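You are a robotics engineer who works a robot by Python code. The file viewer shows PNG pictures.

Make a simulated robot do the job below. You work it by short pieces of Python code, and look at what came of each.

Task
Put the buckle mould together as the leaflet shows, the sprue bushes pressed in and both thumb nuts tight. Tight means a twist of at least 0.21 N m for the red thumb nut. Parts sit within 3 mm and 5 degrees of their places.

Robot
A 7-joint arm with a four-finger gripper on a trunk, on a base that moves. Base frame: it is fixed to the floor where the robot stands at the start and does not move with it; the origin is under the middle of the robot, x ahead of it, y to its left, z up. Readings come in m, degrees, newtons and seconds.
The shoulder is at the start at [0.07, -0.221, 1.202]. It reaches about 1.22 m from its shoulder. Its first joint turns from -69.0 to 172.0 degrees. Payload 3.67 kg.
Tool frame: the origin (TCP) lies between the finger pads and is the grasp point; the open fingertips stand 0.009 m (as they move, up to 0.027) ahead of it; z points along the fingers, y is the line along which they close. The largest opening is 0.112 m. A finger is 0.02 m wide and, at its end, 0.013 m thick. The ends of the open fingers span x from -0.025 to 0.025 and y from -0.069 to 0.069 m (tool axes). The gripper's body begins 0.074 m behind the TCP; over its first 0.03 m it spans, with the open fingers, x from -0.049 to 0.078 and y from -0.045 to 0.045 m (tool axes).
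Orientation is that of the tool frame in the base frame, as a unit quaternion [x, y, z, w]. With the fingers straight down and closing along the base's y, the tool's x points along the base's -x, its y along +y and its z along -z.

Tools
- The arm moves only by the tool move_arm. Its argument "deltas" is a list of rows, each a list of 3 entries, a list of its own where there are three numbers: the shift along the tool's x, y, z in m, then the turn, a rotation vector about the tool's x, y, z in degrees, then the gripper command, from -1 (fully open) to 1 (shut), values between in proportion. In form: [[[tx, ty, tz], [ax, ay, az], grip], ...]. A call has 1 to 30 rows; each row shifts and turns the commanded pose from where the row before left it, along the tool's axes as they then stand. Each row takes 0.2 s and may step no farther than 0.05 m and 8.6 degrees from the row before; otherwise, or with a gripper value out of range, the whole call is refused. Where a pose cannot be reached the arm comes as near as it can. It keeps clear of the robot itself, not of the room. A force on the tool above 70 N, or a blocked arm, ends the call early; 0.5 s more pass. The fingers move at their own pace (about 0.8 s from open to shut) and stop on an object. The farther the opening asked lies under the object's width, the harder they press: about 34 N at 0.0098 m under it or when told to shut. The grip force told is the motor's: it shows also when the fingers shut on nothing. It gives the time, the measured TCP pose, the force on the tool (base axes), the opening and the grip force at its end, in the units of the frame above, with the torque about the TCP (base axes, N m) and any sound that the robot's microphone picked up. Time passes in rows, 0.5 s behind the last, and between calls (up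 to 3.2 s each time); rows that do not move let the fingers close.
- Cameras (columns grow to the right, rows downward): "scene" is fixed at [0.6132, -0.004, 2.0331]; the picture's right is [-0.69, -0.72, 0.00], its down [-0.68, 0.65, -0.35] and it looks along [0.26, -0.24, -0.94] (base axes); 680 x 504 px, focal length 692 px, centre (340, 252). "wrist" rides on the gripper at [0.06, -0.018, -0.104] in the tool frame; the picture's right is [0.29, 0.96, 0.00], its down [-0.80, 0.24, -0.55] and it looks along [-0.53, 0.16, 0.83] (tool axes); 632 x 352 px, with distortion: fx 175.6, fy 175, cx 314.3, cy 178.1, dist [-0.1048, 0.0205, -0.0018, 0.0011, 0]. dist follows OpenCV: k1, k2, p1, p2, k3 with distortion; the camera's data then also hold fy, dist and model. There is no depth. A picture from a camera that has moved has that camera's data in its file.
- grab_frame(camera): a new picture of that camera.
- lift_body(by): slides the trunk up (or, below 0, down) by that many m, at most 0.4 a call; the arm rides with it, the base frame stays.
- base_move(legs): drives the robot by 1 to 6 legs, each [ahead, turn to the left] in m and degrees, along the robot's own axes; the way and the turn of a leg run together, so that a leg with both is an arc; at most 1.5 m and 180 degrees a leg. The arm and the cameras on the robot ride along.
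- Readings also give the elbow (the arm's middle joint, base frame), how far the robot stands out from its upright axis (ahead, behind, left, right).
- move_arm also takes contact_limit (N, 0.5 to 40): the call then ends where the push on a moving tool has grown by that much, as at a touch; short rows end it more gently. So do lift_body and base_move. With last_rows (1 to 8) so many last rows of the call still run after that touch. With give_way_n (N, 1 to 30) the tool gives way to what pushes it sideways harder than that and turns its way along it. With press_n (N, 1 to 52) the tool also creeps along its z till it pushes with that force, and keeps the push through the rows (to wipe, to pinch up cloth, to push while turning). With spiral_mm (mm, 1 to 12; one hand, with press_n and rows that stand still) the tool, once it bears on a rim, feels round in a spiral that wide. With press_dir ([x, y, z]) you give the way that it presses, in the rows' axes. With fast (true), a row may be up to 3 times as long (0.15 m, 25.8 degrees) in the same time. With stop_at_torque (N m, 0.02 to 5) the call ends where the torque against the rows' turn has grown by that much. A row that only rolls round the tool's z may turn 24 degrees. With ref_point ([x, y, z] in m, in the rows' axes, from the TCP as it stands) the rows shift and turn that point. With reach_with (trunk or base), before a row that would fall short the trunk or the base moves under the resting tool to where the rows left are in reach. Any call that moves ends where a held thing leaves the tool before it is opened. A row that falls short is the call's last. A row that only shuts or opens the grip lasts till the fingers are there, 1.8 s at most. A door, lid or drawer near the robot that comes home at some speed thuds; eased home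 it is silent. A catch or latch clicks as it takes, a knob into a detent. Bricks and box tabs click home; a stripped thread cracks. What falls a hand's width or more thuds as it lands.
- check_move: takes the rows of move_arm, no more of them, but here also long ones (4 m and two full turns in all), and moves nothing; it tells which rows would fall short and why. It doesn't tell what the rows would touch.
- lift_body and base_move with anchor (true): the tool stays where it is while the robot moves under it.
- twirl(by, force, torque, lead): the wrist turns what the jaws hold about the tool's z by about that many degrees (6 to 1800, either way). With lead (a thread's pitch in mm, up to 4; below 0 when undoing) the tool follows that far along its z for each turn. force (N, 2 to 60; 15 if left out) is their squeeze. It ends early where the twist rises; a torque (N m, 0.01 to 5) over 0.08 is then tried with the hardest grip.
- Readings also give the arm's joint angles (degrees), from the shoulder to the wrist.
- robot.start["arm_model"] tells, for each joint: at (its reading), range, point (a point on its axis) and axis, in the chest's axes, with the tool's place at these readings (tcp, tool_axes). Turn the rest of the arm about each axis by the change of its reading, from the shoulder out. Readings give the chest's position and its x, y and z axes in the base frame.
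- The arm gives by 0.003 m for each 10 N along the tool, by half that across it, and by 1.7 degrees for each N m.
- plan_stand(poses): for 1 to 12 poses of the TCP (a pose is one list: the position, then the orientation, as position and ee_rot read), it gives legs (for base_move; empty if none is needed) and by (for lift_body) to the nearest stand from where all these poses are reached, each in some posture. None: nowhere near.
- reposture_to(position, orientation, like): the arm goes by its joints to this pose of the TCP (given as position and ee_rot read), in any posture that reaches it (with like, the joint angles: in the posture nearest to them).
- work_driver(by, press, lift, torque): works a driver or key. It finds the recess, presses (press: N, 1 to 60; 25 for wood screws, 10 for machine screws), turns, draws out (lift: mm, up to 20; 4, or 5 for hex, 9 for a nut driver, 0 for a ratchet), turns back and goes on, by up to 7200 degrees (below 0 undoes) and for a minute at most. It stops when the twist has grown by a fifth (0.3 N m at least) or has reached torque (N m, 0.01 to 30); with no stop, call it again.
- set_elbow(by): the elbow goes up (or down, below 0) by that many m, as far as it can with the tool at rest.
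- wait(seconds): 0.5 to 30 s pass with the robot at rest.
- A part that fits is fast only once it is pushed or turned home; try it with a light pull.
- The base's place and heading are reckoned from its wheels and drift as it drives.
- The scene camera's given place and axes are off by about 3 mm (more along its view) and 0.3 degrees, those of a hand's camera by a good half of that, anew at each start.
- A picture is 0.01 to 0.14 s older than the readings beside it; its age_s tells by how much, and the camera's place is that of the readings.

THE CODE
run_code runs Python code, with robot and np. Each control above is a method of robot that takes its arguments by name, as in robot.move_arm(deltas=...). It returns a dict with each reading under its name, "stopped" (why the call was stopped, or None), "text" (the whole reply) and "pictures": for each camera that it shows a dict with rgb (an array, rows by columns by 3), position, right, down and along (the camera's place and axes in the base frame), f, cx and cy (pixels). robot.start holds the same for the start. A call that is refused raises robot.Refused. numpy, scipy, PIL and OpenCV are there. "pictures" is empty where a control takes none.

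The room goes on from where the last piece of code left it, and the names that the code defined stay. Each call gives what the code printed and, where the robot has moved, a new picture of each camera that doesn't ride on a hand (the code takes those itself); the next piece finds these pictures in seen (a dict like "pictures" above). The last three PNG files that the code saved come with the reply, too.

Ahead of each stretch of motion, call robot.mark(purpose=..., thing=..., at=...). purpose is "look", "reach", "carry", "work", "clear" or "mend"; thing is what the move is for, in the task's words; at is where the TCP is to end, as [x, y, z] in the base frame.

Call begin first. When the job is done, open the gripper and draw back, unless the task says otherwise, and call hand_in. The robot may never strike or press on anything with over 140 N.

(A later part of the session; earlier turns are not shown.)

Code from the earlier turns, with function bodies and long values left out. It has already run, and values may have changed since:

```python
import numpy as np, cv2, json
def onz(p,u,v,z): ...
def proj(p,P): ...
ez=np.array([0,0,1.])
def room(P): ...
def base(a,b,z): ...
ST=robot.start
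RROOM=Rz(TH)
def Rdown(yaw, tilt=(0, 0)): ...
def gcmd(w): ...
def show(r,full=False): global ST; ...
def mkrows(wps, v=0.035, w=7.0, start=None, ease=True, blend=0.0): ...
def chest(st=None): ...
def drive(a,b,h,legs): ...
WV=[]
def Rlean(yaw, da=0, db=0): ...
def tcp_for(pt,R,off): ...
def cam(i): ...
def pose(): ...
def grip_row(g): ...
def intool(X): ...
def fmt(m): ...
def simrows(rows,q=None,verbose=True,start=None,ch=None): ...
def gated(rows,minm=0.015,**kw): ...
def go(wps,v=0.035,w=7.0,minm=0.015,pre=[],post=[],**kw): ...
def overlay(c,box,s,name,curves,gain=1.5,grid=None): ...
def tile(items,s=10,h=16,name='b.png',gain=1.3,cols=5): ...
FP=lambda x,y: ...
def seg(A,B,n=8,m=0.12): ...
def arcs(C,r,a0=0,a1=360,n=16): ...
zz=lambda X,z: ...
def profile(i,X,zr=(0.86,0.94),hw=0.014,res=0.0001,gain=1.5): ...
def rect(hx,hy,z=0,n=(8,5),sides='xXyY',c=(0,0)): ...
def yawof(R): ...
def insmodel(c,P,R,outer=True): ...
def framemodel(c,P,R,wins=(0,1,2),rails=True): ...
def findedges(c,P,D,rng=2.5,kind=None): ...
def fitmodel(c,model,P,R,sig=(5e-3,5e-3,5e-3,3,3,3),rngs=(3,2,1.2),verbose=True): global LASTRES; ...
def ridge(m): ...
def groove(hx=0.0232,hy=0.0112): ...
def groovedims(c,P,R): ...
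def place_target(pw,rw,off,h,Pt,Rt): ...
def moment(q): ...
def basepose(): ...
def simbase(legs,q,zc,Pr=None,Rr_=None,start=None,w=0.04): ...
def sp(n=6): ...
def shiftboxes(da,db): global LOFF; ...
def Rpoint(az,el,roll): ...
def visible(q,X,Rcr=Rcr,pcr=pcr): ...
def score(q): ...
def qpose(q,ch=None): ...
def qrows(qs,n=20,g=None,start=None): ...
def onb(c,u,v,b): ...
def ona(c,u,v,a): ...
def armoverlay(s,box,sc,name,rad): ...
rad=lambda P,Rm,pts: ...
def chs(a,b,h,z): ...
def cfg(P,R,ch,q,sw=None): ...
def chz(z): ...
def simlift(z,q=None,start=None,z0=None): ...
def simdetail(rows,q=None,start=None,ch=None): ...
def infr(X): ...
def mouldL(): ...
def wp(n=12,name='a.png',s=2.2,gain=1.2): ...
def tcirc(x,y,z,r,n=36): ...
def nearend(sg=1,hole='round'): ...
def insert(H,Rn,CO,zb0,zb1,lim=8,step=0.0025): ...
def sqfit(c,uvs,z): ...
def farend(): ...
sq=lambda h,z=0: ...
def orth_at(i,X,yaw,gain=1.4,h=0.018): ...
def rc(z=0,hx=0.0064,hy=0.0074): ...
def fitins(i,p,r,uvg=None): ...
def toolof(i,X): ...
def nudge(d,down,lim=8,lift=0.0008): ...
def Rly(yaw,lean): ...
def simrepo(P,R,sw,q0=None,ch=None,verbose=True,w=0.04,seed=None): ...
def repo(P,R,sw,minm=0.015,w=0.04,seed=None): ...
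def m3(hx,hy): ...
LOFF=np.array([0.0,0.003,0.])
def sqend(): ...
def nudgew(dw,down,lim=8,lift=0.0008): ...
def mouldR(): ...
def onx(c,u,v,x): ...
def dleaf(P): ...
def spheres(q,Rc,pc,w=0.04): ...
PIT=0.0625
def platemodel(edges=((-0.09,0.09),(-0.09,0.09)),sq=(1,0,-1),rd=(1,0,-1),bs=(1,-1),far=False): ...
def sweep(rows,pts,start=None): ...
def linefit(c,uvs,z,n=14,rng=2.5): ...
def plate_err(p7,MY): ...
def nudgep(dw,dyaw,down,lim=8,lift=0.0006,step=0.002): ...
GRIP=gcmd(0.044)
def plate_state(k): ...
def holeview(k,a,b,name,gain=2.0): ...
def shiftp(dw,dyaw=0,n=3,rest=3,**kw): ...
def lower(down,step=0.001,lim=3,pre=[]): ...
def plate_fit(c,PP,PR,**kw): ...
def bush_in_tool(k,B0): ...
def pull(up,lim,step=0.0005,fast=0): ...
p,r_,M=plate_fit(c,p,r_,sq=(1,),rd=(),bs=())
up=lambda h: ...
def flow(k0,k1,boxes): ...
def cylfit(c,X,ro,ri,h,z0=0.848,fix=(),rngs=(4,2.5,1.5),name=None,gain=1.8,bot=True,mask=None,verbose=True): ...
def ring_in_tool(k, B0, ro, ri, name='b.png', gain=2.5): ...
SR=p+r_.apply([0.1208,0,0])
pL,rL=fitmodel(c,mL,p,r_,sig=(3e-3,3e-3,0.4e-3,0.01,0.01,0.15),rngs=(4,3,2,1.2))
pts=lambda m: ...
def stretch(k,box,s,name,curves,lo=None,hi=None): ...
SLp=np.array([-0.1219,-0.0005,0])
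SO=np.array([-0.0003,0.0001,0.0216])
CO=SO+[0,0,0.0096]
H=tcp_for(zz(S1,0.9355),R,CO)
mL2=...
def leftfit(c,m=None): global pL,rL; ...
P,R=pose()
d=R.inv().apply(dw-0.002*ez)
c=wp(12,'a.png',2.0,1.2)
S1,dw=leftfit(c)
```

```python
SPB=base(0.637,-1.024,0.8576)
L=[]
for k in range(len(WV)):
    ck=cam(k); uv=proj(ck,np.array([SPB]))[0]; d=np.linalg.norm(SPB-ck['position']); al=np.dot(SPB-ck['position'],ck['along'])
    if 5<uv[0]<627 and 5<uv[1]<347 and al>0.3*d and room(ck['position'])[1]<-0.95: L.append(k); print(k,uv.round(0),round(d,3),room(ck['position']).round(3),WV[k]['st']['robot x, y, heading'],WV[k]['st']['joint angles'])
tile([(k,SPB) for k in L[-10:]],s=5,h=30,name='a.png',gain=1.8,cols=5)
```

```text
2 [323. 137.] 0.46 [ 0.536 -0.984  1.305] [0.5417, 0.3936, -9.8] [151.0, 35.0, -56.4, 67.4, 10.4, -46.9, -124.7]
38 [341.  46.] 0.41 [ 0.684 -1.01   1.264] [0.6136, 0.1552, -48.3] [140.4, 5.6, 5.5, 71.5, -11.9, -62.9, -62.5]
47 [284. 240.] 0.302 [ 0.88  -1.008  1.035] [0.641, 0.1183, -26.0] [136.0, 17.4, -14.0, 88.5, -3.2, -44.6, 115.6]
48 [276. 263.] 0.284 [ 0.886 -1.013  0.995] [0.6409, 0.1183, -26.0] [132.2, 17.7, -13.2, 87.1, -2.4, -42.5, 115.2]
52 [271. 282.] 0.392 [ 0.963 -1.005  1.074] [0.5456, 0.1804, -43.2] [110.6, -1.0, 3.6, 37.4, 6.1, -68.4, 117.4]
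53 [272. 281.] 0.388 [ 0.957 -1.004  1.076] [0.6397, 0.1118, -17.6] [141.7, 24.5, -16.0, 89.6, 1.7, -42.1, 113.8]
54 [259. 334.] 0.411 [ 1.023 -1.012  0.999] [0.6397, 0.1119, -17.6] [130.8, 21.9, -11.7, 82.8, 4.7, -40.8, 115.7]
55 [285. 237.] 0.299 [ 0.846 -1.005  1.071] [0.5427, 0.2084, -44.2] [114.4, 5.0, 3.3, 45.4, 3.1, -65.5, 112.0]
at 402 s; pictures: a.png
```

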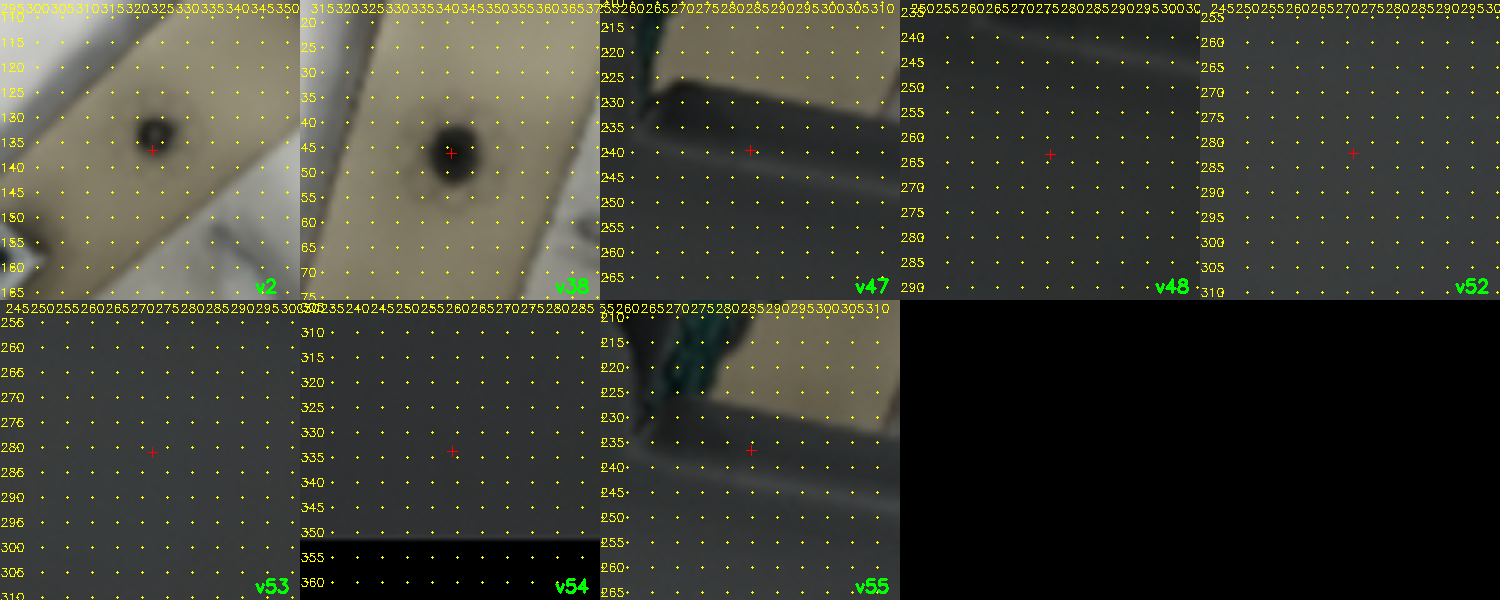

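```python
print(basepose())
P,R=pose()
def pathB(T,yaw=180,P=None,zend=0.88):
    a=room(T)[0]
    return [(base(0.72,-0.62,1.04),Rdown(yaw),gcmd(0.028)),(base(0.5*(a+0.70),-0.85,1.17),Rlean(yaw,0,-4),None),(base(a+0.01,-0.93,1.183),Rlean(yaw,0,-8),None),(base(a,-1.0,1.168),Rlean(yaw,0,-6),None),(base(a,-1.017,1.10),Rlean(yaw,0,-2),None),(zz(T,0.94),Rdown(yaw),None),(zz(T,zend),None,None)]
rows=mkrows([(zz(P,0.975),None,gcmd(0.028))]+pathB(SPB),v=0.045)
print(len(rows)); simdetail(rows)
```

```text
(np.float64(0.5812471540535021), np.float64(0.013133008212298576), -63.900000000000006)
21
[ 0.773 -0.536  0.961] [154.  -9.  15. 124.   2. -29. -49.] sw -1 wr [ 0.77 -0.54  1.18] el [ 0.6  -0.34  1.59] 
[ 0.76  -0.557  0.991] [156.  -6.  13. 123.   1. -33. -50.] sw -1 wr [ 0.76 -0.56  1.21] el [ 0.58 -0.33  1.6 ] 
[ 0.74  -0.588  1.015] [157.  -4.  10. 120.  -1. -36. -52.] sw 0 wr [ 0.74 -0.59  1.24] el [ 0.55 -0.34  1.6 ] 
[ 0.721 -0.619  1.039] [158.  -1.   8. 118.  -2. -40. -55.] sw 2 wr [ 0.72 -0.62  1.26] el [ 0.53 -0.34  1.61] 
[ 0.712 -0.656  1.06 ] [157.  -0.   6. 114.  -4. -43. -56.] sw 2 wr [ 0.71 -0.65  1.28] el [ 0.52 -0.35  1.6 ] 
[ 0.704 -0.693  1.081] [156.   1.   4. 109.  -5. -46. -58.] sw 3 wr [ 0.7  -0.69  1.3 ] el [ 0.51 -0.37  1.6 ] 
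[ 0.695 -0.73   1.102] [155.   3.   3. 104.  -6. -50. -59.] sw 4 wr [ 0.7  -0.72  1.32] el [ 0.5  -0.38  1.6 ] 
[ 0.687 -0.767  1.123] [154.   4.   1.  99.  -7. -53. -61.] sw 4 wr [ 0.69 -0.76  1.34] el [ 0.49 -0.39  1.59] 
[ 0.679 -0.805  1.144] [153.   5.   1.  94.  -7. -56. -62.] sw 5 wr [ 0.68 -0.79  1.37] el [ 0.49 -0.41  1.58] 
[ 0.67  -0.842  1.165] [151.   6.  -0.  88.  -8. -59. -64.] sw 6 wr [ 0.67 -0.83  1.39] el [ 0.48 -0.42  1.57] 
[ 0.66  -0.883  1.175] [148.   7.  -1.  82.  -9. -61. -65.] sw 6 wr [ 0.66 -0.86  1.4 ] el [ 0.48 -0.44  1.56] rack 56 shelf 51 leaf 47
[ 0.649 -0.924  1.182] [146.   8.  -2.  77. -10. -61. -67.] sw 6 wr [ 0.65 -0.89  1.4 ] el [ 0.48 -0.47  1.54] rack 43 shelf 45 leaf 41
[ 0.642 -0.966  1.175] [141.  10.  -2.  69. -10. -65. -68.] sw 7 wr [ 0.64 -0.94  1.4 ] el [ 0.48 -0.5   1.51] rack 28 shelf 51 leaf 30
[ 0.637 -1.002  1.159] [135.  11.  -1.  61.  -9. -69. -70.] sw 7 wr [ 0.64 -0.98  1.38] el [ 0.49 -0.53  1.48] rack 18 wallB 47 leaf 38
[ 0.637 -1.013  1.117] [131.  12.  -1.  58.  -9. -70. -71.] sw 8 wr [ 0.64 -1.    1.34] el [ 0.49 -0.56  1.45] rack 13 wallB 33 leaf 40
[ 0.637 -1.018  1.074] [128.  12.  -0.  58.  -9. -68. -71.] sw 8 wr [ 0.64 -1.01  1.3 ] el [ 0.49 -0.57  1.43] rack 11 wallB 24 leaf 40
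[ 0.637 -1.02   1.03 ] [126.  13.   0.  59.  -8. -66. -71.] sw 8 wr [ 0.64 -1.02  1.25] el [ 0.5  -0.58  1.41] rack 10 wallB 21 leaf 29
[ 0.637 -1.022  0.987] [123.  13.   0.  59.  -8. -63. -71.] sw 7 wr [ 0.64 -1.02  1.21] el [ 0.5  -0.59  1.39] rack 12 wallB 18 leaf 35
[ 0.637 -1.024  0.943] [120.  13.   1.  58.  -8. -61. -71.] sw 7 wr [ 0.64 -1.02  1.16] el [ 0.5  -0.61  1.36] rack 13 wallB 15 leaf 39
[ 0.637 -1.024  0.9  ] [117.  13.   1.  58.  -8. -59. -71.] sw 7 wr [ 0.64 -1.02  1.12] el [ 0.51 -0.62  1.34] rack 15 wallB 15 leaf 4
[ 0.637 -1.024  0.88 ] [116.  13.   1.  58.  -8. -58. -71.] sw 7 wr [ 0.64 -1.02  1.1 ] el [ 0.51 -0.62  1.33] rack 16 wallB 15 leaf -11
at 402 s; pictures: none, as the robot has not moved
```

```python
qh=np.array([120,13,1,58,-8,-61,-71.])
T=zz(SPB,0.879)
a0,b0,h0=basepose()
for z in (1.14,1.19,1.24,1.29,1.34):
    for sw in (7,0):
        for db in (0,):
            q,e,M=cfg(T,Rlean(180,0,db),chz(z),qh,sw); print('z',z,'sw',sw,'db',db,q.round(),'e %.3f'%e,fmt(M))
for legs in ([[0.06,0]],[[0.08,8]],[[0.10,10]],[[0.115,17]],[[0.135,19]]):
    a,b,h=list(drive(a0,b0,h0,legs))[-1]
    for sw in (7,0,-7):
        q,e,M=cfg(T,Rdown(180),chs(a,b,h,1.14),qh,sw); print(legs,np.round([a,b,h],3),'sw',sw,q.round(),'e %.3f'%e,fmt(M))
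```

```text
z 1.14 sw 7 db 0 [116.  14.   1.  58.  -8. -57. -71.] e 0.000 rack 16 wallB 15 leaf -12
z 1.14 sw 0 db 0 [116.  10.  -5.  58.   0. -57. -76.] e 0.000 rack 38 wallB 15 leaf -12
z 1.19 sw 7 db 0 [112.  14.   2.  57.  -8. -55. -72.] e 0.000 rack 17 wallB 15 leaf -8
z 1.19 sw 0 db 0 [112.  11.  -4.  57.   0. -55. -76.] e 0.000 rack 38 wallB 15 leaf -9
z 1.24 sw 7 db 0 [108.  14.   3.  55.  -9. -53. -71.] e 0.000 rack 17 wallB 15 leaf -5
z 1.24 sw 0 db 0 [108.  11.  -4.  55.   0. -52. -76.] e 0.000 rack 39 wallB 15 leaf -6
z 1.29 sw 7 db 0 [104.  14.   4.  53.  -9. -51. -71.] e 0.000 rack 20 wallB 15 leaf -3
z 1.29 sw 0 db 0 [104.  11.  -3.  53.   0. -51. -76.] e 0.000 rack 39 wallB 15 leaf -3
z 1.34 sw 7 db 0 [ 99.  14.   5.  49.  -9. -50. -72.] e 0.000 rack 21 wallB 15 leaf -2
z 1.34 sw 0 db 0 [ 99.  11.  -1.  49.  -0. -50. -75.] e 0.000 rack 38 wallB 15 leaf -2
[[0.06, 0]] [  0.608  -0.041 -63.9  ] sw 7 [123.  15.  -1.  73.  -9. -50. -71.] e 0.000 rack 19 wallB 15 leaf -1
[[0.06, 0]] [  0.608  -0.041 -63.9  ] sw 0 [123.  11.  -7.  73.   0. -49. -77.] e 0.000 rack 47 wallB 15 leaf -2
[[0.06, 0]] [  0.608  -0.041 -63.9  ] sw -7 [122.   7. -12.  73.   9. -50. -82.] e 0.000 wallB 15 leaf -3
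[[0.08, 8]] [  0.621  -0.056 -55.9  ] sw 7 [129.  22.  -9.  82. -10. -45. -72.] e 0.000 rack 35 wallB 15 leaf 4
[[0.08, 8]] [  0.621  -0.056 -55.9  ] sw 0 [129.  18. -14.  82.  -0. -44. -78.] e 0.000 wallB 15 leaf 4
[[0.08, 8]] [  0.621  -0.056 -55.9  ] sw -7 [127.  14. -19.  82.  10. -45. -85.] e 0.000 wallB 15 leaf 3
[[0.1, 10]] [  0.633  -0.072 -53.9  ] sw 7 [132.  24. -12.  87. -10. -42. -72.] e 0.000 rack 43 wallB 15 leaf 7
[[0.1, 10]] [  0.633  -0.072 -53.9  ] sw 0 [131.  20. -17.  87.   0. -42. -80.] e 0.000 wallB 15 leaf 6
[[0.1, 10]] [  0.633  -0.072 -53.9  ] sw -7 [130.  16. -21.  87.  10. -42. -87.] e 0.000 wallB 15 leaf 5
[[0.115, 17]] [  0.646  -0.081 -46.9  ] sw 7 [138.  30. -20.  92. -11. -39. -74.] e 0.000 wallB 15 leaf 10
[[0.115, 17]] [  0.646  -0.081 -46.9  ] sw 0 [136.  26. -25.  92.  -0. -39. -82.] e 0.000 wallB 15 leaf 10
[[0.115, 17]] [  0.646  -0.081 -46.9  ] sw -7 [134.  22. -29.  92.  11. -39. -90.] e 0.000 wallB 15 leaf 9
[[0.135, 19]] [  0.659  -0.096 -44.9  ] sw 7 [142.  32. -24.  95. -12. -37. -74.] e 0.000 wallB 15 leaf 12
[[0.135, 19]] [  0.659  -0.096 -44.9  ] sw 0 [139.  27. -28.  95.   0. -37. -83.] e 0.000 wallB 15 leaf 12
[[0.135, 19]] [  0.659  -0.096 -44.9  ] sw -7 [136.  23. -32.  95.  12. -37. -92.] e 0.000 wallB 15 leaf 11
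at 402 s; pictures: none, as the robot has not moved
```

```python
P,R=pose(); q0=np.array(ST['joint angles'])
legsIn=[[0.10,-2],[0.037,20]]
for dz in (0.04,0.08,0.12):
    z=chest()[1][2]+dz; print('--- trunk',round(z,3))
    for ax in (0.72,0.70):
        wps=[(base(0.76,-0.66,1.07),Rdown(180),gcmd(0.028)),(base(0.745,-0.85,1.17),Rlean(180,0,-4),None),(base(ax+0.01,-0.93,1.183),Rlean(180,0,-8),None),(base(ax,-1.0,1.168),Rlean(180,0,-6),None),(base(ax,-1.017,1.10),Rlean(180,0,-2),None),(base(ax-0.02,-1.021,0.96),Rdown(180),None)]
        rows=mkrows(wps,v=0.045,start=(P+dz*ez,R))
        q,m,e=simrows(rows,q=q0,start=(P+dz*ez,R),ch=chz(z))
    Ph=np.array([ax-0.02,-1.021,0.96]); Rh=RROOM.T@Rdown(180).as_matrix()
    q2,bp=simbase(legsIn,q,z,Ph,Rh,w=0.028)
    rows=mkrows([(zz(SPB,0.92),None,None),(zz(SPB,0.879),None,None)],v=0.02,start=(base(*Ph),Rdown(180)))
    simrows(rows,q=q2,start=(base(*Ph),Rdown(180)),ch=chs(*bp,z))
```

```text
--- trunk 1.179
sim 18 rows q [116.   9.   2.  54.  -7. -62. -69.] sw 6 err 0.000 dq 9 | rack 49 wallB 18 shelf 34 leaf 29 | elbow [ 0.54 -0.61  1.37]
sim 18 rows q [117.  11.   2.  56.  -7. -61. -69.] sw 6 err 0.000 dq 9 | rack 39 wallB 18 shelf 31 leaf 29 | elbow [ 0.53 -0.61  1.38]
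base -> [  0.644  -0.108 -45.9  ] q [143.  27. -20.  96. -11. -40. -70.] sw 7 err 0.000 min [118.  10. -20.  58. -11. -60. -70.] max [143.  27.   1.  96.  -7. -40. -68.] rack 38 wallB 18 shelf 8 leaf 36 tool [ 0.68  -1.021  0.96 ]
sim 6 rows q [138.  32. -21.  96. -13. -34. -72.] sw 7 err 0.000 dq 2 | wallB 15 shelf 12 leaf 16 | elbow [ 0.55 -0.74  1.48]
--- trunk 1.219
sim 17 rows q [114.   9.   2.  54.  -6. -60. -69.] sw 6 err 0.000 dq 8 | rack 50 wallB 18 shelf 15 leaf 29 | elbow [ 0.55 -0.62  1.39]
sim 18 rows q [115.  11.   2.  56.  -7. -59. -70.] sw 6 err 0.000 dq 9 | rack 40 wallB 18 shelf 12 leaf 29 | elbow [ 0.53 -0.62  1.4 ]
base -> [  0.644  -0.108 -45.9  ] q [139.  28. -20.  96. -11. -37. -70.] sw 6 err 0.000 min [116.  10. -20.  58. -11. -58. -70.] max [139.  28.   1.  96.  -7. -37. -68.] rack 40 wallB 18 shelf -10 leaf 36 tool [ 0.68  -1.021  0.96 ]
sim 6 rows q [134.  33. -19.  95. -12. -31. -72.] sw 6 err 0.000 dq 2 | wallB 15 shelf -6 leaf 18 | elbow [ 0.56 -0.76  1.49]
--- trunk 1.259
sim 17 rows q [111.   9.   2.  53.  -6. -58. -69.] sw 5 err 0.000 dq 9 | rack 52 wallB 18 shelf -4 leaf 29 | elbow [ 0.55 -0.62  1.41]
sim 17 rows q [112.  11.   2.  55.  -7. -57. -70.] sw 6 err 0.000 dq 8 | rack 41 wallB 18 shelf -6 leaf 29 | elbow [ 0.54 -0.62  1.41]
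base -> [  0.644  -0.108 -45.9  ] q [136.  28. -19.  95. -10. -34. -71.] sw 6 err 0.000 min [113.  10. -19.  57. -10. -55. -71.] max [136.  28.   1.  95.  -7. -34. -69.] rack 43 wallB 18 shelf -26 leaf 36 tool [ 0.68  -1.021  0.96 ]
sim 6 rows q [129.  33. -18.  94. -11. -29. -73.] sw 6 err 0.000 dq 2 | wallB 15 shelf -22 leaf 20 | elbow [ 0.57 -0.77  1.5 ]
at 402 s; pictures: none, as the robot has not moved
```

```python
P,R=pose(); ax=0.70
robot.mark(purpose='reach',thing='spacer',at=[float(x) for x in zz(SPB,0.880)])
wps=[(zz(P,0.972),None,gcmd(0.026)),(base(0.765,-0.64,1.055),Rdown(180),gcmd(0.028)),(base(0.735,-0.85,1.17),Rlean(180,0,-4),None),(base(ax+0.01,-0.93,1.183),Rlean(180,0,-8),None),(base(ax,-1.0,1.168),Rlean(180,0,-6),None),(base(ax,-1.017,1.10),Rlean(180,0,-2),None),(base(0.675,-1.020,0.95),Rdown(180),None)]
r=go(wps,v=[0.02,0.042,0.042,0.035,0.03,0.03,0.03],pre=[grip_row(gcmd(0.026))],minm=0.015)
c=wp(12,'a.png',2.0,1.2)
X,sz=cylfit(c,SPB,0.009,0.0046,0.0096,fix=(4,),name='b.png',rngs=(6,4,2.5,1.5)); print(intool(X))
```

```text
sim 25 rows q [119.  11.   2.  56.  -8. -63. -69.] sw 7 err 0.000 dq 7 | rack 34 wallB 19 shelf 53 leaf 28 | elbow [ 0.52 -0.6   1.36]
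t 407.5 stop: None | room [ 0.6739 -1.0201  0.9464] yaw 179.8 z [ 0.002  0.002 -1.   ] F [ 0.1 -0.1 -0.2] T [-0.02 -0.02 -0.02] w 0.0276 ff 0.1
   q [119.3, 11.2, 1.8, 56.6, -7.8, -62.6, -69.3] elbow [ 0.524 -0.605  1.36 ] chest z 1.1398
   > joints allow a turn about the tool's z of: [270.0, -120.0]
   > stops so far: 6, the hardest at 111 N
view 118
[ 0.6371 -1.0242  0.8576] ro 0.0092 ri 0.0046 h 0.0096 n 71 med 0.12
[ 0.0376 -0.0049  0.0888]
at 408 s; pictures: scene, a.png, b.png
```

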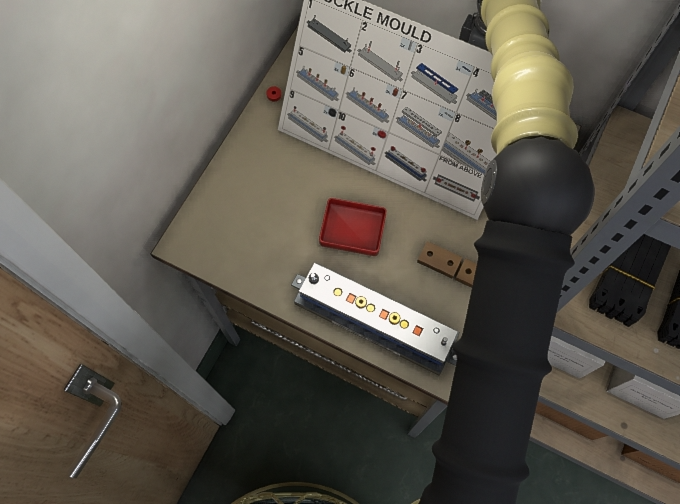

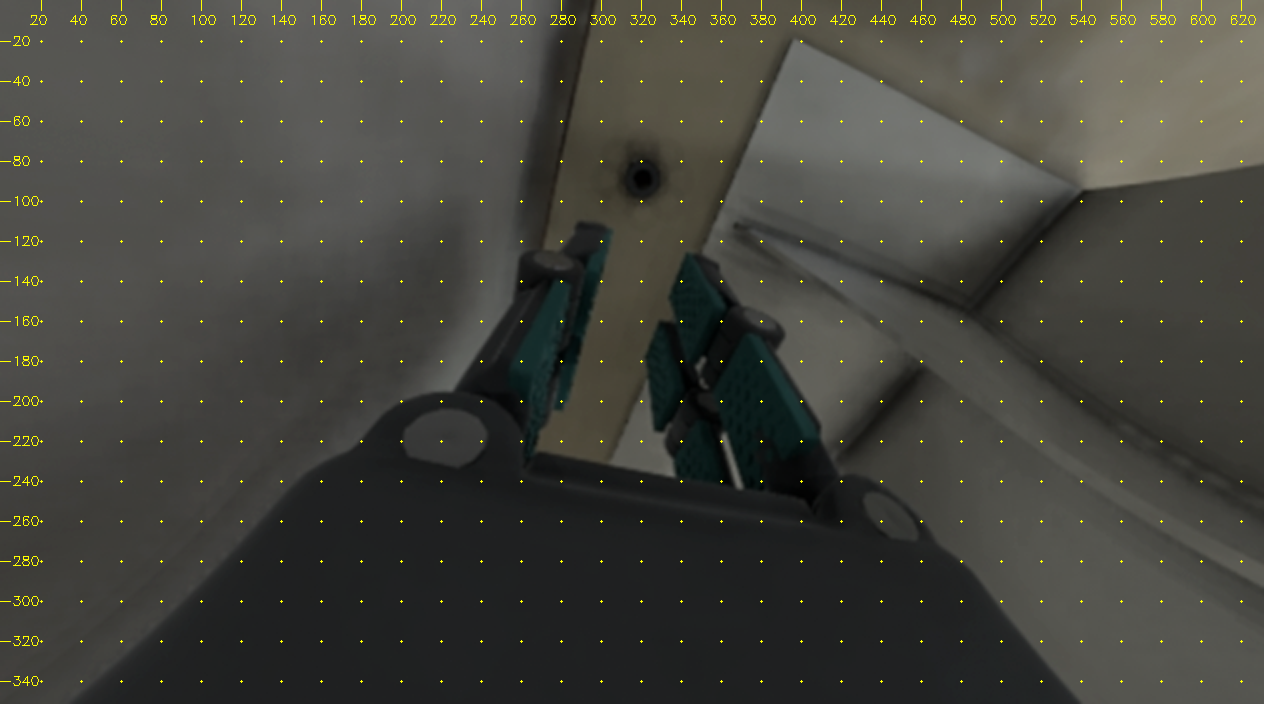

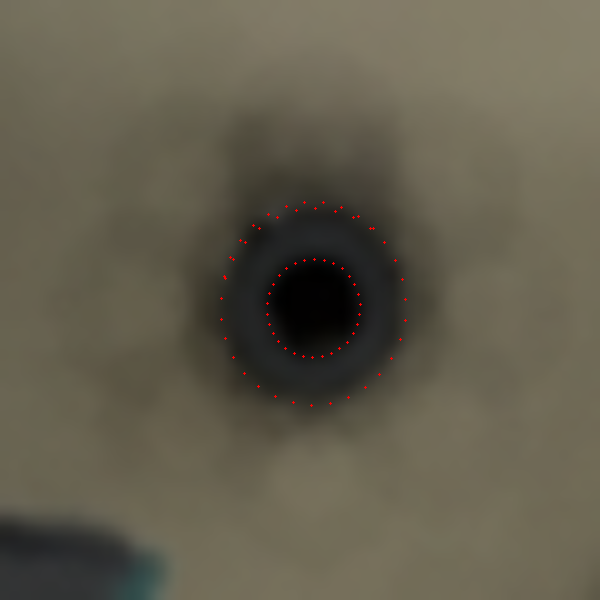

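```python
SPB=X.copy()
P,R=pose(); q0=np.array(ST['joint angles'])
legsIn=[[0.10,-2],[0.036,20]]
q2,bp=simbase(legsIn,q0,chest()[1][2],room(P),RROOM.T@R.as_matrix(),w=0.028)
rows=mkrows([(zz(SPB,0.91),None,None),(zz(SPB,0.879),None,None)],v=0.02)
q3,m,e=simrows(rows,q=q2,ch=chs(*bp,chest()[1][2]))
if m>0.011:
    r=show(robot.base_move(legs=legsIn,anchor=True)); print(basepose())
    c=wp(12,'a.png',2.0,1.2)
    X,sz=cylfit(c,SPB,0.009,0.0046,0.0096,fix=(4,),name='b.png',rngs=(6,4,2.5,1.5)); print(intool(X),'drift',room(X-SPB))
```

```text
base -> [  0.644  -0.107 -45.9  ] q [146.  27. -21.  96. -12. -42. -69.] sw 9 err 0.000 min [120.  11. -21.  59. -12. -61. -69.] max [146.  27.   2.  96.  -8. -42. -68.] rack 32 wallB 20 shelf 34 leaf 35 tool [ 0.675 -1.02   0.947]
sim 6 rows q [141.  31. -22.  96. -14. -37. -71.] sw 8 err 0.000 dq 1 | rack 52 wallB 15 shelf 37 leaf 13 | elbow [ 0.54 -0.72  1.46]
t 413.4 stop: None | room [ 0.6752 -1.0182  0.9461] yaw -179.9 z [ 0.004 -0.001 -1.   ] F [ 0.3 -0.5  0.1] T [-0.03  0.01 -0.01] w 0.0276 ff 0.0
   q [145.0, 27.0, -20.1, 95.1, -12.3, -43.1, -69.1] elbow [ 0.554 -0.685  1.495] chest z 1.1399
   > stops so far: 6, the hardest at 111 N
(np.float64(0.6418047736868334), np.float64(-0.09925891633899998), -46.3)
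view 119
[ 0.6372 -1.0216  0.8576] ro 0.0067 ri 0.0069 h 0.0096 n 53 med 0.32
[ 0.0387 -0.0036  0.0881] drift [0.0001 0.0026 0.    ]
at 413 s; pictures: scene, a.png, b.png
```

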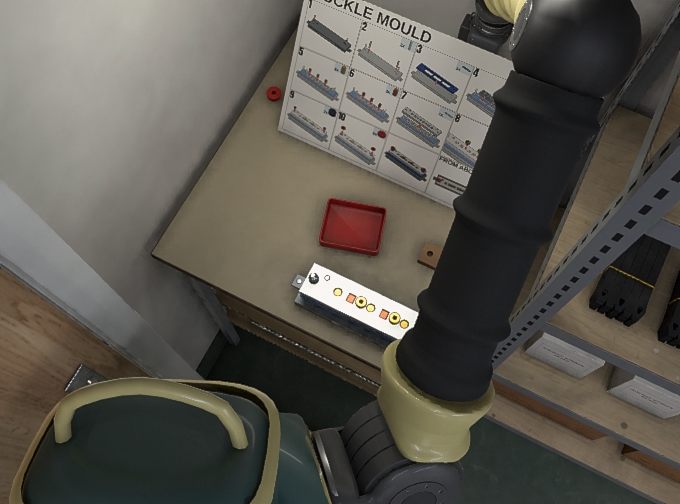

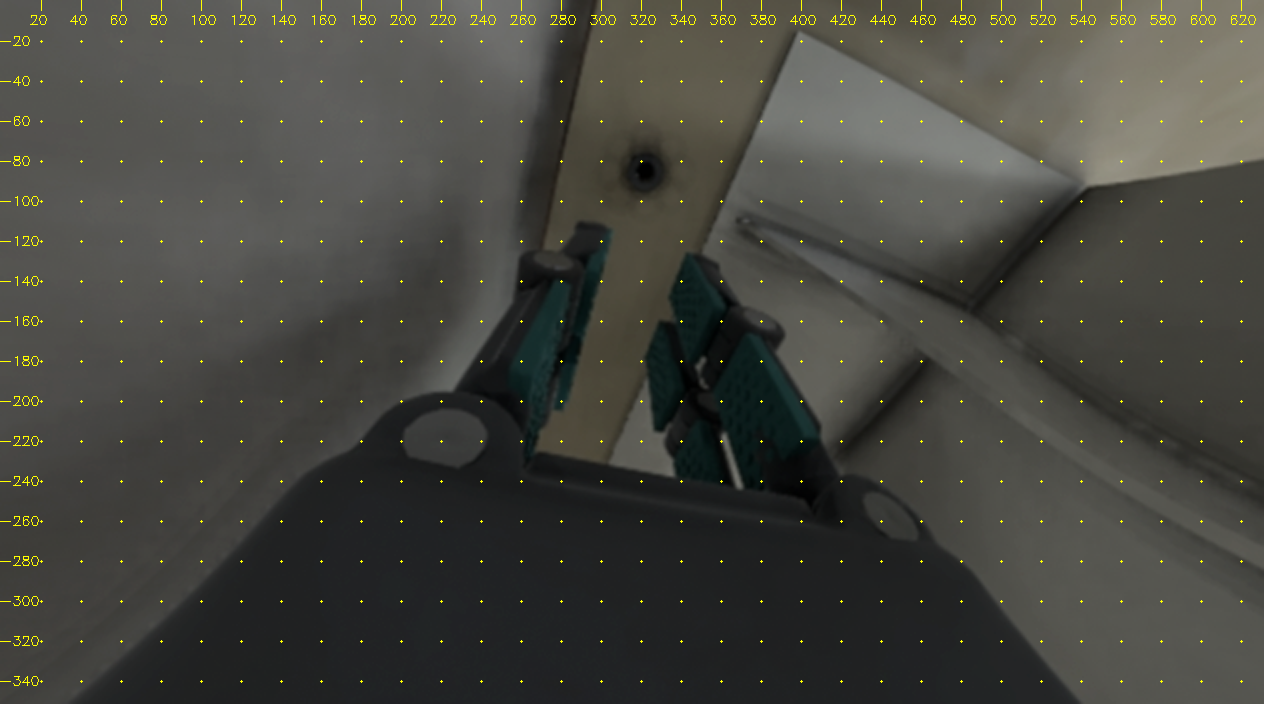

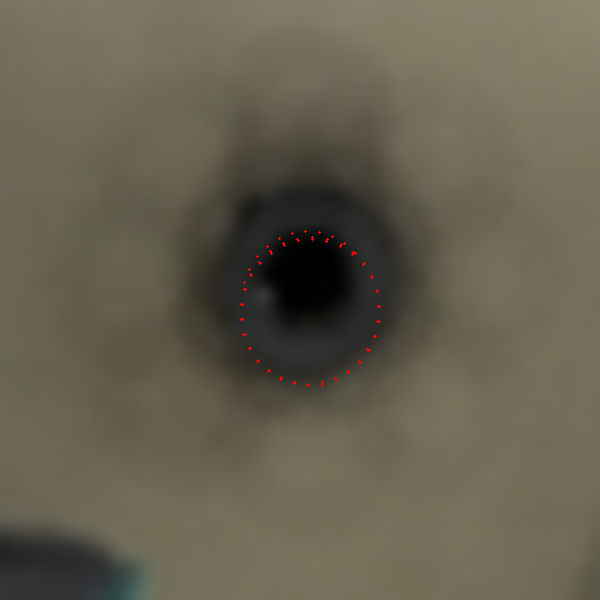

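```python
X,sz=cylfit(c,onz(c,322,85,0.8576),0.009,0.0046,0.0096,fix=(2,3,4),name='b.png',rngs=(2,1.5,1.2)); print(intool(X),'drift',room(X-SPB))
DR=X-SPB; SPB=X.copy()
rows=mkrows([(zz(SPB,0.905),Rdown(180),None),(zz(SPB,0.880),None,None)],v=0.02); simdetail(rows); print(LOFF)
```

```text
[ 0.6346 -1.0227  0.8576] ro 0.0090 ri 0.0046 h 0.0096 n 64 med 0.21
[ 0.0413 -0.0046  0.0881] drift [-0.0025  0.0015  0.    ]
[ 0.669 -1.019  0.939] [145.  27. -20.  95. -13. -42. -69.] sw 9 wr [ 0.67 -1.02  1.16] el [ 0.55 -0.69  1.49] wallB 20 shelf 41 leaf 34
[ 0.657 -1.02   0.928] [144.  28. -21.  95. -13. -41. -70.] sw 9 wr [ 0.66 -1.02  1.15] el [ 0.55 -0.69  1.49] rack 57 wallB 19 shelf 47 leaf 35
[ 0.646 -1.021  0.916] [144.  29. -21.  96. -13. -40. -71.] sw 9 wr [ 0.65 -1.02  1.14] el [ 0.54 -0.7   1.48] rack 53 wallB 18 shelf 53 leaf 32
[ 0.635 -1.023  0.904] [143.  30. -22.  96. -14. -40. -71.] sw 9 wr [ 0.63 -1.02  1.13] el [ 0.53 -0.7   1.47] rack 49 wallB 16 shelf 59 leaf 25
[ 0.635 -1.023  0.887] [142.  31. -21.  95. -14. -38. -71.] sw 9 wr [ 0.63 -1.02  1.11] el [ 0.54 -0.71  1.46] rack 51 wallB 16 leaf 16
[ 0.635 -1.023  0.88 ] [141.  31. -21.  95. -14. -38. -71.] sw 8 wr [ 0.63 -1.02  1.1 ] el [ 0.54 -0.72  1.46] rack 52 wallB 16 leaf 12
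[0.    0.003 0.   ]
at 413 s; pictures: b.png
```

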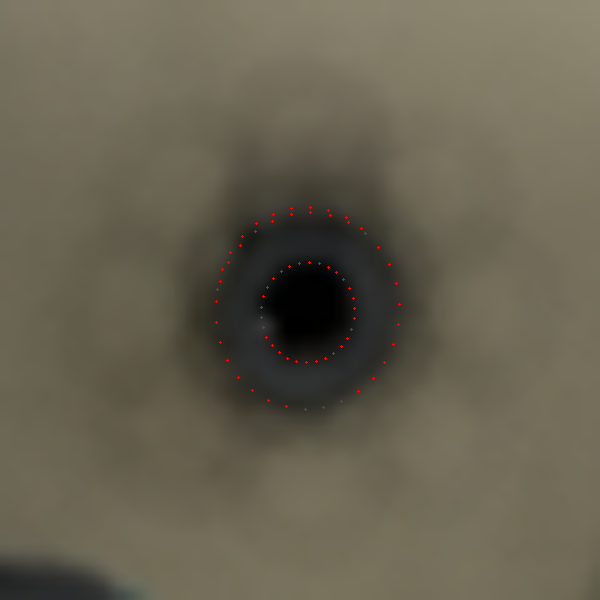

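```python
r=go([(zz(SPB,0.903),Rdown(180),gcmd(0.027)),(zz(SPB,0.8805),None,None)],v=0.02,minm=0.009,contact_limit=6)
c=wp(12,'a.png',2.0,1.4)
X,sz=cylfit(c,SPB,0.009,0.0046,0.0096,fix=(2,3,4),name='b.png',gain=3,rngs=(2,1.5,1.2)); print(intool(X))
```

```text
sim 6 rows q [141.  31. -21.  95. -14. -38. -71.] sw 8 err 0.000 dq 1 | rack 49 wallB 16 shelf 41 leaf 12 | elbow [ 0.54 -0.72  1.46]
t 417.2 stop: None | room [ 0.6344 -1.024   0.8823] yaw -179.9 z [ 0.004 -0.001 -1.   ] F [0.3 0.3 0. ] T [-0.   -0.03 -0.03] w 0.0276 ff 0.1
   q [141.4, 31.1, -21.0, 95.4, -14.0, -38.0, -71.0] elbow [ 0.535 -0.714  1.461] chest z 1.1399
   > joints allow a turn about the tool's z of: [300.0, -130.0]
   > stops so far: 6, the hardest at 111 N
view 120
[ 0.6356 -1.0229  0.8576] ro 0.0090 ri 0.0046 h 0.0096 n 51 med 0.36
[-0.0005  0.0002  0.0245]
at 417 s; pictures: scene, a.png, b.png
```

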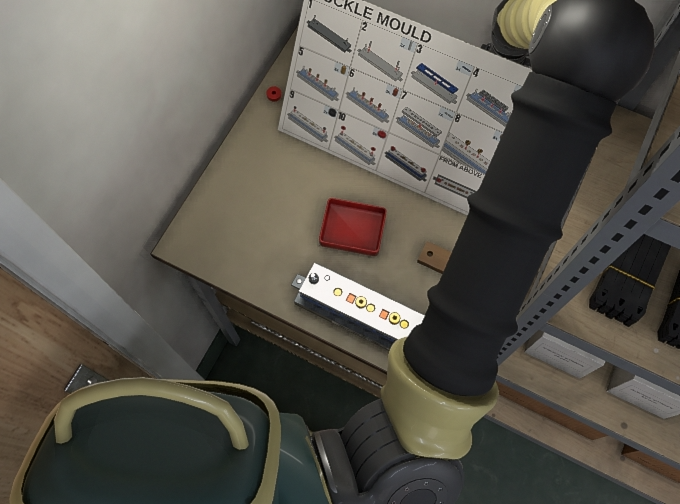

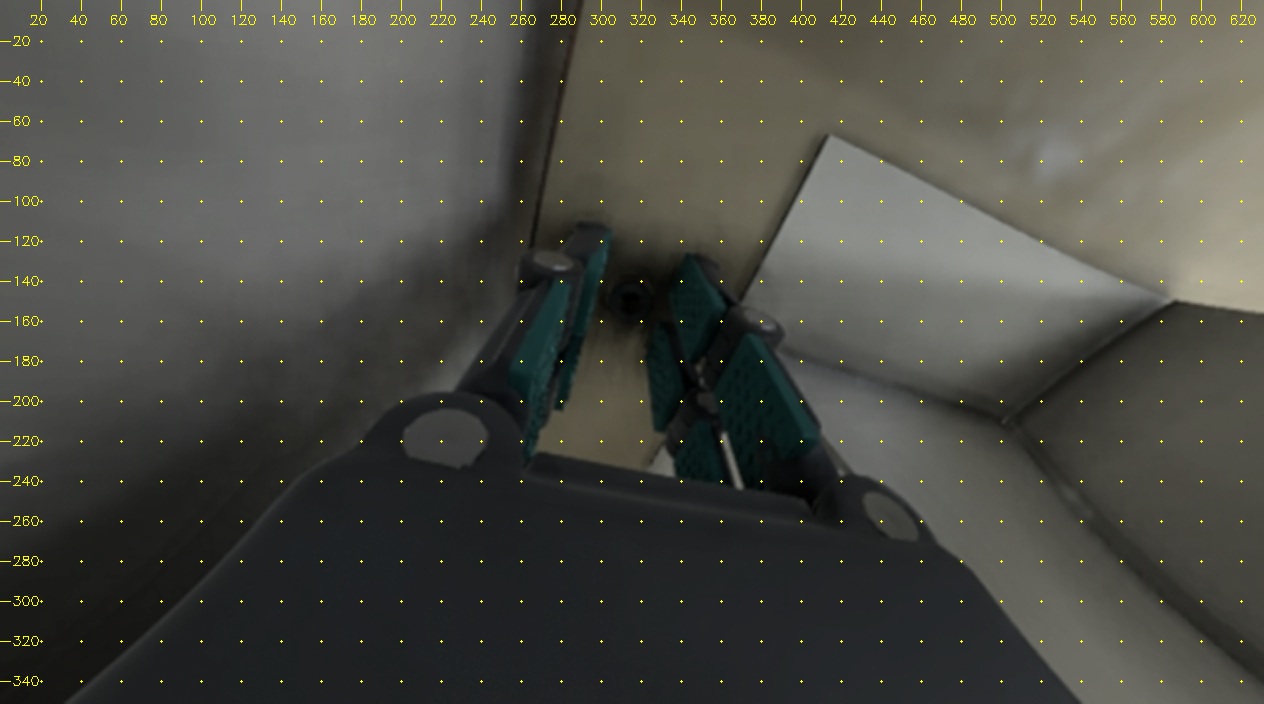

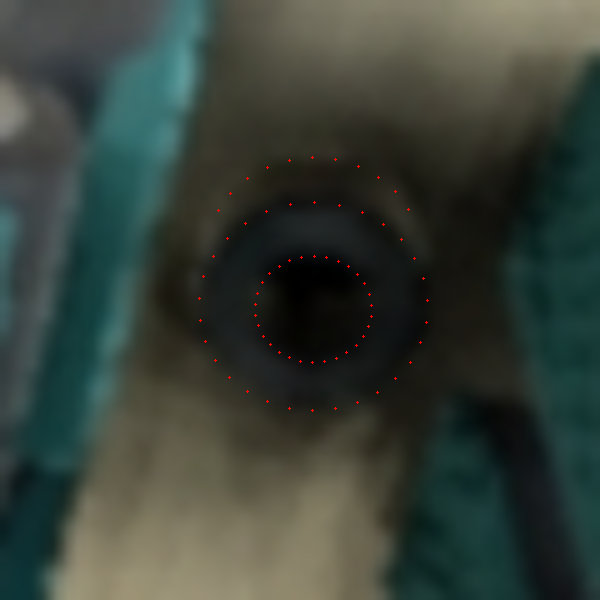

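```python
rows=[[[0,0.0001,0.0026],[0,0,0],gcmd(0.020)],grip_row(gcmd(0.013)),grip_row(gcmd(0.007))]
r=gated(rows,minm=0.008,contact_limit=12)
c=wp(12,'a.png',2.0,1.4); P,R=pose(); SOz=P[2]-0.8576; print(SOz)
if not r['stopped'] and 0.012<r['gripper_width']<0.0145:
    robot.mark(purpose='carry',thing='spacer',at=[float(x) for x in zz(SR,0.937)])
    r=go([(zz(P,0.905),None,None),(base(0.675,-1.019,0.947),None,None)],v=[0.015,0.025],minm=0.008)
    c=wp(12,'a.png',2.0,1.4)
    P,R=pose(); q0=np.array(ST['joint angles'])
    for legs in ([[-0.036,-20],[-0.092,2]],[[-0.13,-14]]):
        q2,bp=simbase(legs,q0,chest()[1][2],room(P),RROOM.T@R.as_matrix(),w=0.014)
```

```text
sim 3 rows q [141.  31. -21.  95. -14. -38. -71.] sw 9 err 0.000 dq 0 | rack 50 wallB 16 leaf 11 | elbow [ 0.54 -0.72  1.46]
t 418.9 stop: None | room [ 0.6339 -1.0228  0.8799] yaw -179.9 z [ 0.004  0.001 -1.   ] F [-0.4 -0.1  2. ] T [0.01 0.03 0.04] w 0.0133 ff 19.4
   q [141.2, 31.3, -21.0, 95.3, -14.0, -37.9, -71.1] elbow [ 0.534 -0.715  1.461] chest z 1.1399
   > mean force: [-0.15, -0.03, 1.61]
   > joints allow a turn about the tool's z of: [300.0, -130.0]
   > stops so far: 6, the hardest at 111 N
view 121
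0.022092167022253695
sim 6 rows q [145.  27. -20.  95. -13. -43. -69.] sw 9 err 0.000 dq 1 | rack 46 wallB 16 shelf 39 leaf 15 | elbow [ 0.55 -0.69  1.49]
t 420.4 stop: None | room [ 0.6744 -1.0197  0.9457] yaw -179.9 z [ 0.005  0.003 -1.   ] F [-0.5 -0.2 -0.7] T [ 0.    0.04 -0.01] w 0.0133 ff 18.5
   q [144.8, 27.3, -19.8, 94.7, -12.8, -43.4, -68.8] elbow [ 0.552 -0.688  1.492] chest z 1.1399
   > joints allow a turn about the tool's z of: [300.0, -140.0]
   > stops so far: 6, the hardest at 111 N
view 122
base -> [  0.583   0.014 -64.3  ] q [119.  12.   2.  57.  -9. -62. -69.] sw 8 err 0.000 min [119.  11. -18.  57. -13. -62. -69.] max [144.  27.   2.  94.  -9. -44. -68.] rack 30 wallB 19 shelf 42 leaf 35 tool [ 0.674 -1.02   0.946]
base -> [  0.564   0.005 -60.3  ] q [122.  14.  -0.  62.  -8. -60. -68.] sw 7 err 0.000 min [122.  14. -18.  62. -13. -60. -69.] max [143.  27.  -0.  93.  -8. -44. -68.] rack 24 wallB 19 shelf 44 leaf 35 tool [ 0.674 -1.02   0.946]
at 420 s; pictures: scene, a.png
```

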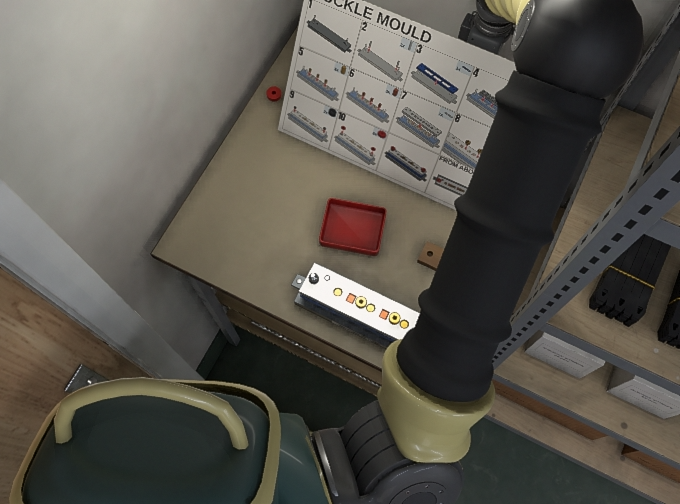

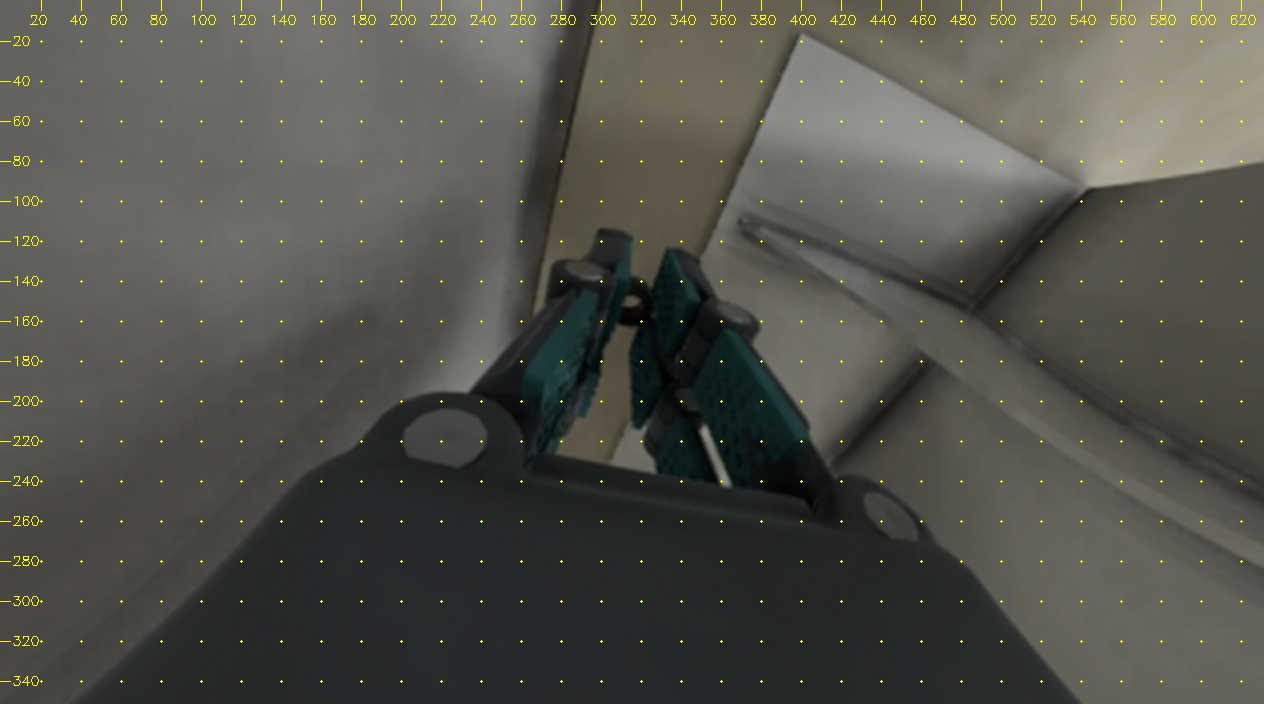

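```python
r=show(robot.base_move(legs=[[-0.036,-20],[-0.092,2]],anchor=True)); print(basepose())
c=wp(12,'a.png',2.0,1.4)
P,R=pose(); ax=0.70
SR=p+r_.apply([0.1219,0,0])
H=zz(SR+base(0.030,-0.002,0),0.976)
wps=[(base(0.695,-1.017,1.10),Rlean(180,0,-2),None),(base(ax,-1.0,1.172),Rlean(180,0,-6),None),(base(ax,-0.93,1.192),Rlean(180,0,-8),None),(base(0.685,-0.85,1.175),Rlean(180,0,-4),None),(base(0.60,-0.60,1.02),Rdown(179.5),None),(H,None,None)]
rows=mkrows(wps,v=[0.03,0.03,0.03,0.035,0.042,0.03]); simrows(rows); sweep(rows,np.array([[0,0,0.032],[0,0.009,0.032],[0,-0.009,0.032]]))
```

```text
t 426.4 stop: None | room [ 0.6787 -1.0198  0.9466] yaw -179.6 z [ 0.006 -0.003 -1.   ] F [ 0.3 -0.  -0.4] T [-0.04  0.    0.  ] w 0.0133 ff 18.9
   q [119.9, 11.9, 2.3, 57.8, -8.6, -61.7, -69.1] elbow [ 0.522 -0.606  1.359] chest z 1.1388
   > stops so far: 6, the hardest at 111 N
(np.float64(0.5775997507527593), np.float64(0.011252463301447056), -63.5)
view 123
sim 24 rows q [163.   5.  -3. 139. -11. -24. -58.] sw 4 err 0.000 dq 7 | rack 32 wallB 20 shelf 45 leaf 27 | elbow [ 0.45 -0.34  1.62]
held: mould 38 studR 29 wallB 57 leaf 38
at 426 s; pictures: scene, a.png
```

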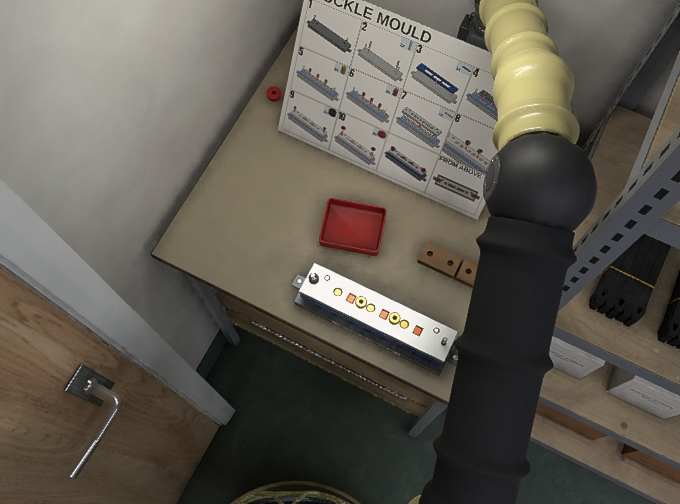

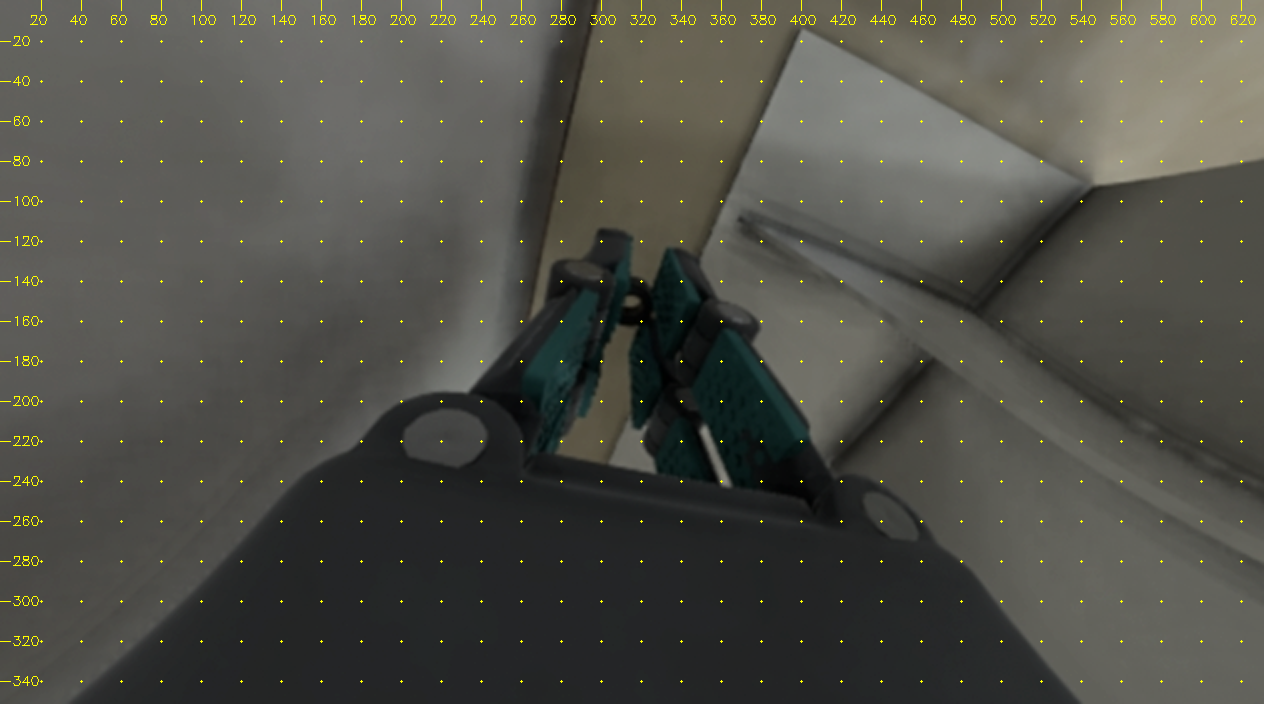

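```python
r=gated(rows,minm=0.015)
c=wp(12,'a.png',2.0,1.2); k=len(WV)-1
tile([(k,zz(SR,0.92))],s=10,h=45,name='b.png',cols=1,gain=1.1)
```

```text
sim 24 rows q [163.   5.  -3. 139. -11. -24. -58.] sw 4 err 0.000 dq 7 | rack 32 wallB 20 shelf 45 leaf 27 | elbow [ 0.45 -0.34  1.62]
t 431.6 stop: None | room [ 0.5623 -0.5337  0.9746] yaw 179.3 z [-0.001 -0.004 -1.   ] F [ 0.2 -0.7  0.1] T [0.01 0.02 0.  ] w 0.0133 ff 19.3
   q [163.0, 5.4, -3.0, 139.5, -11.2, -23.5, -57.0] elbow [ 0.449 -0.34   1.622] chest z 1.1385
   > joints allow a turn about the tool's z of: [110.0, -170.0]
   > stops so far: 6, the hardest at 111 N
view 124
at 432 s; pictures: scene, a.png, b.png
```

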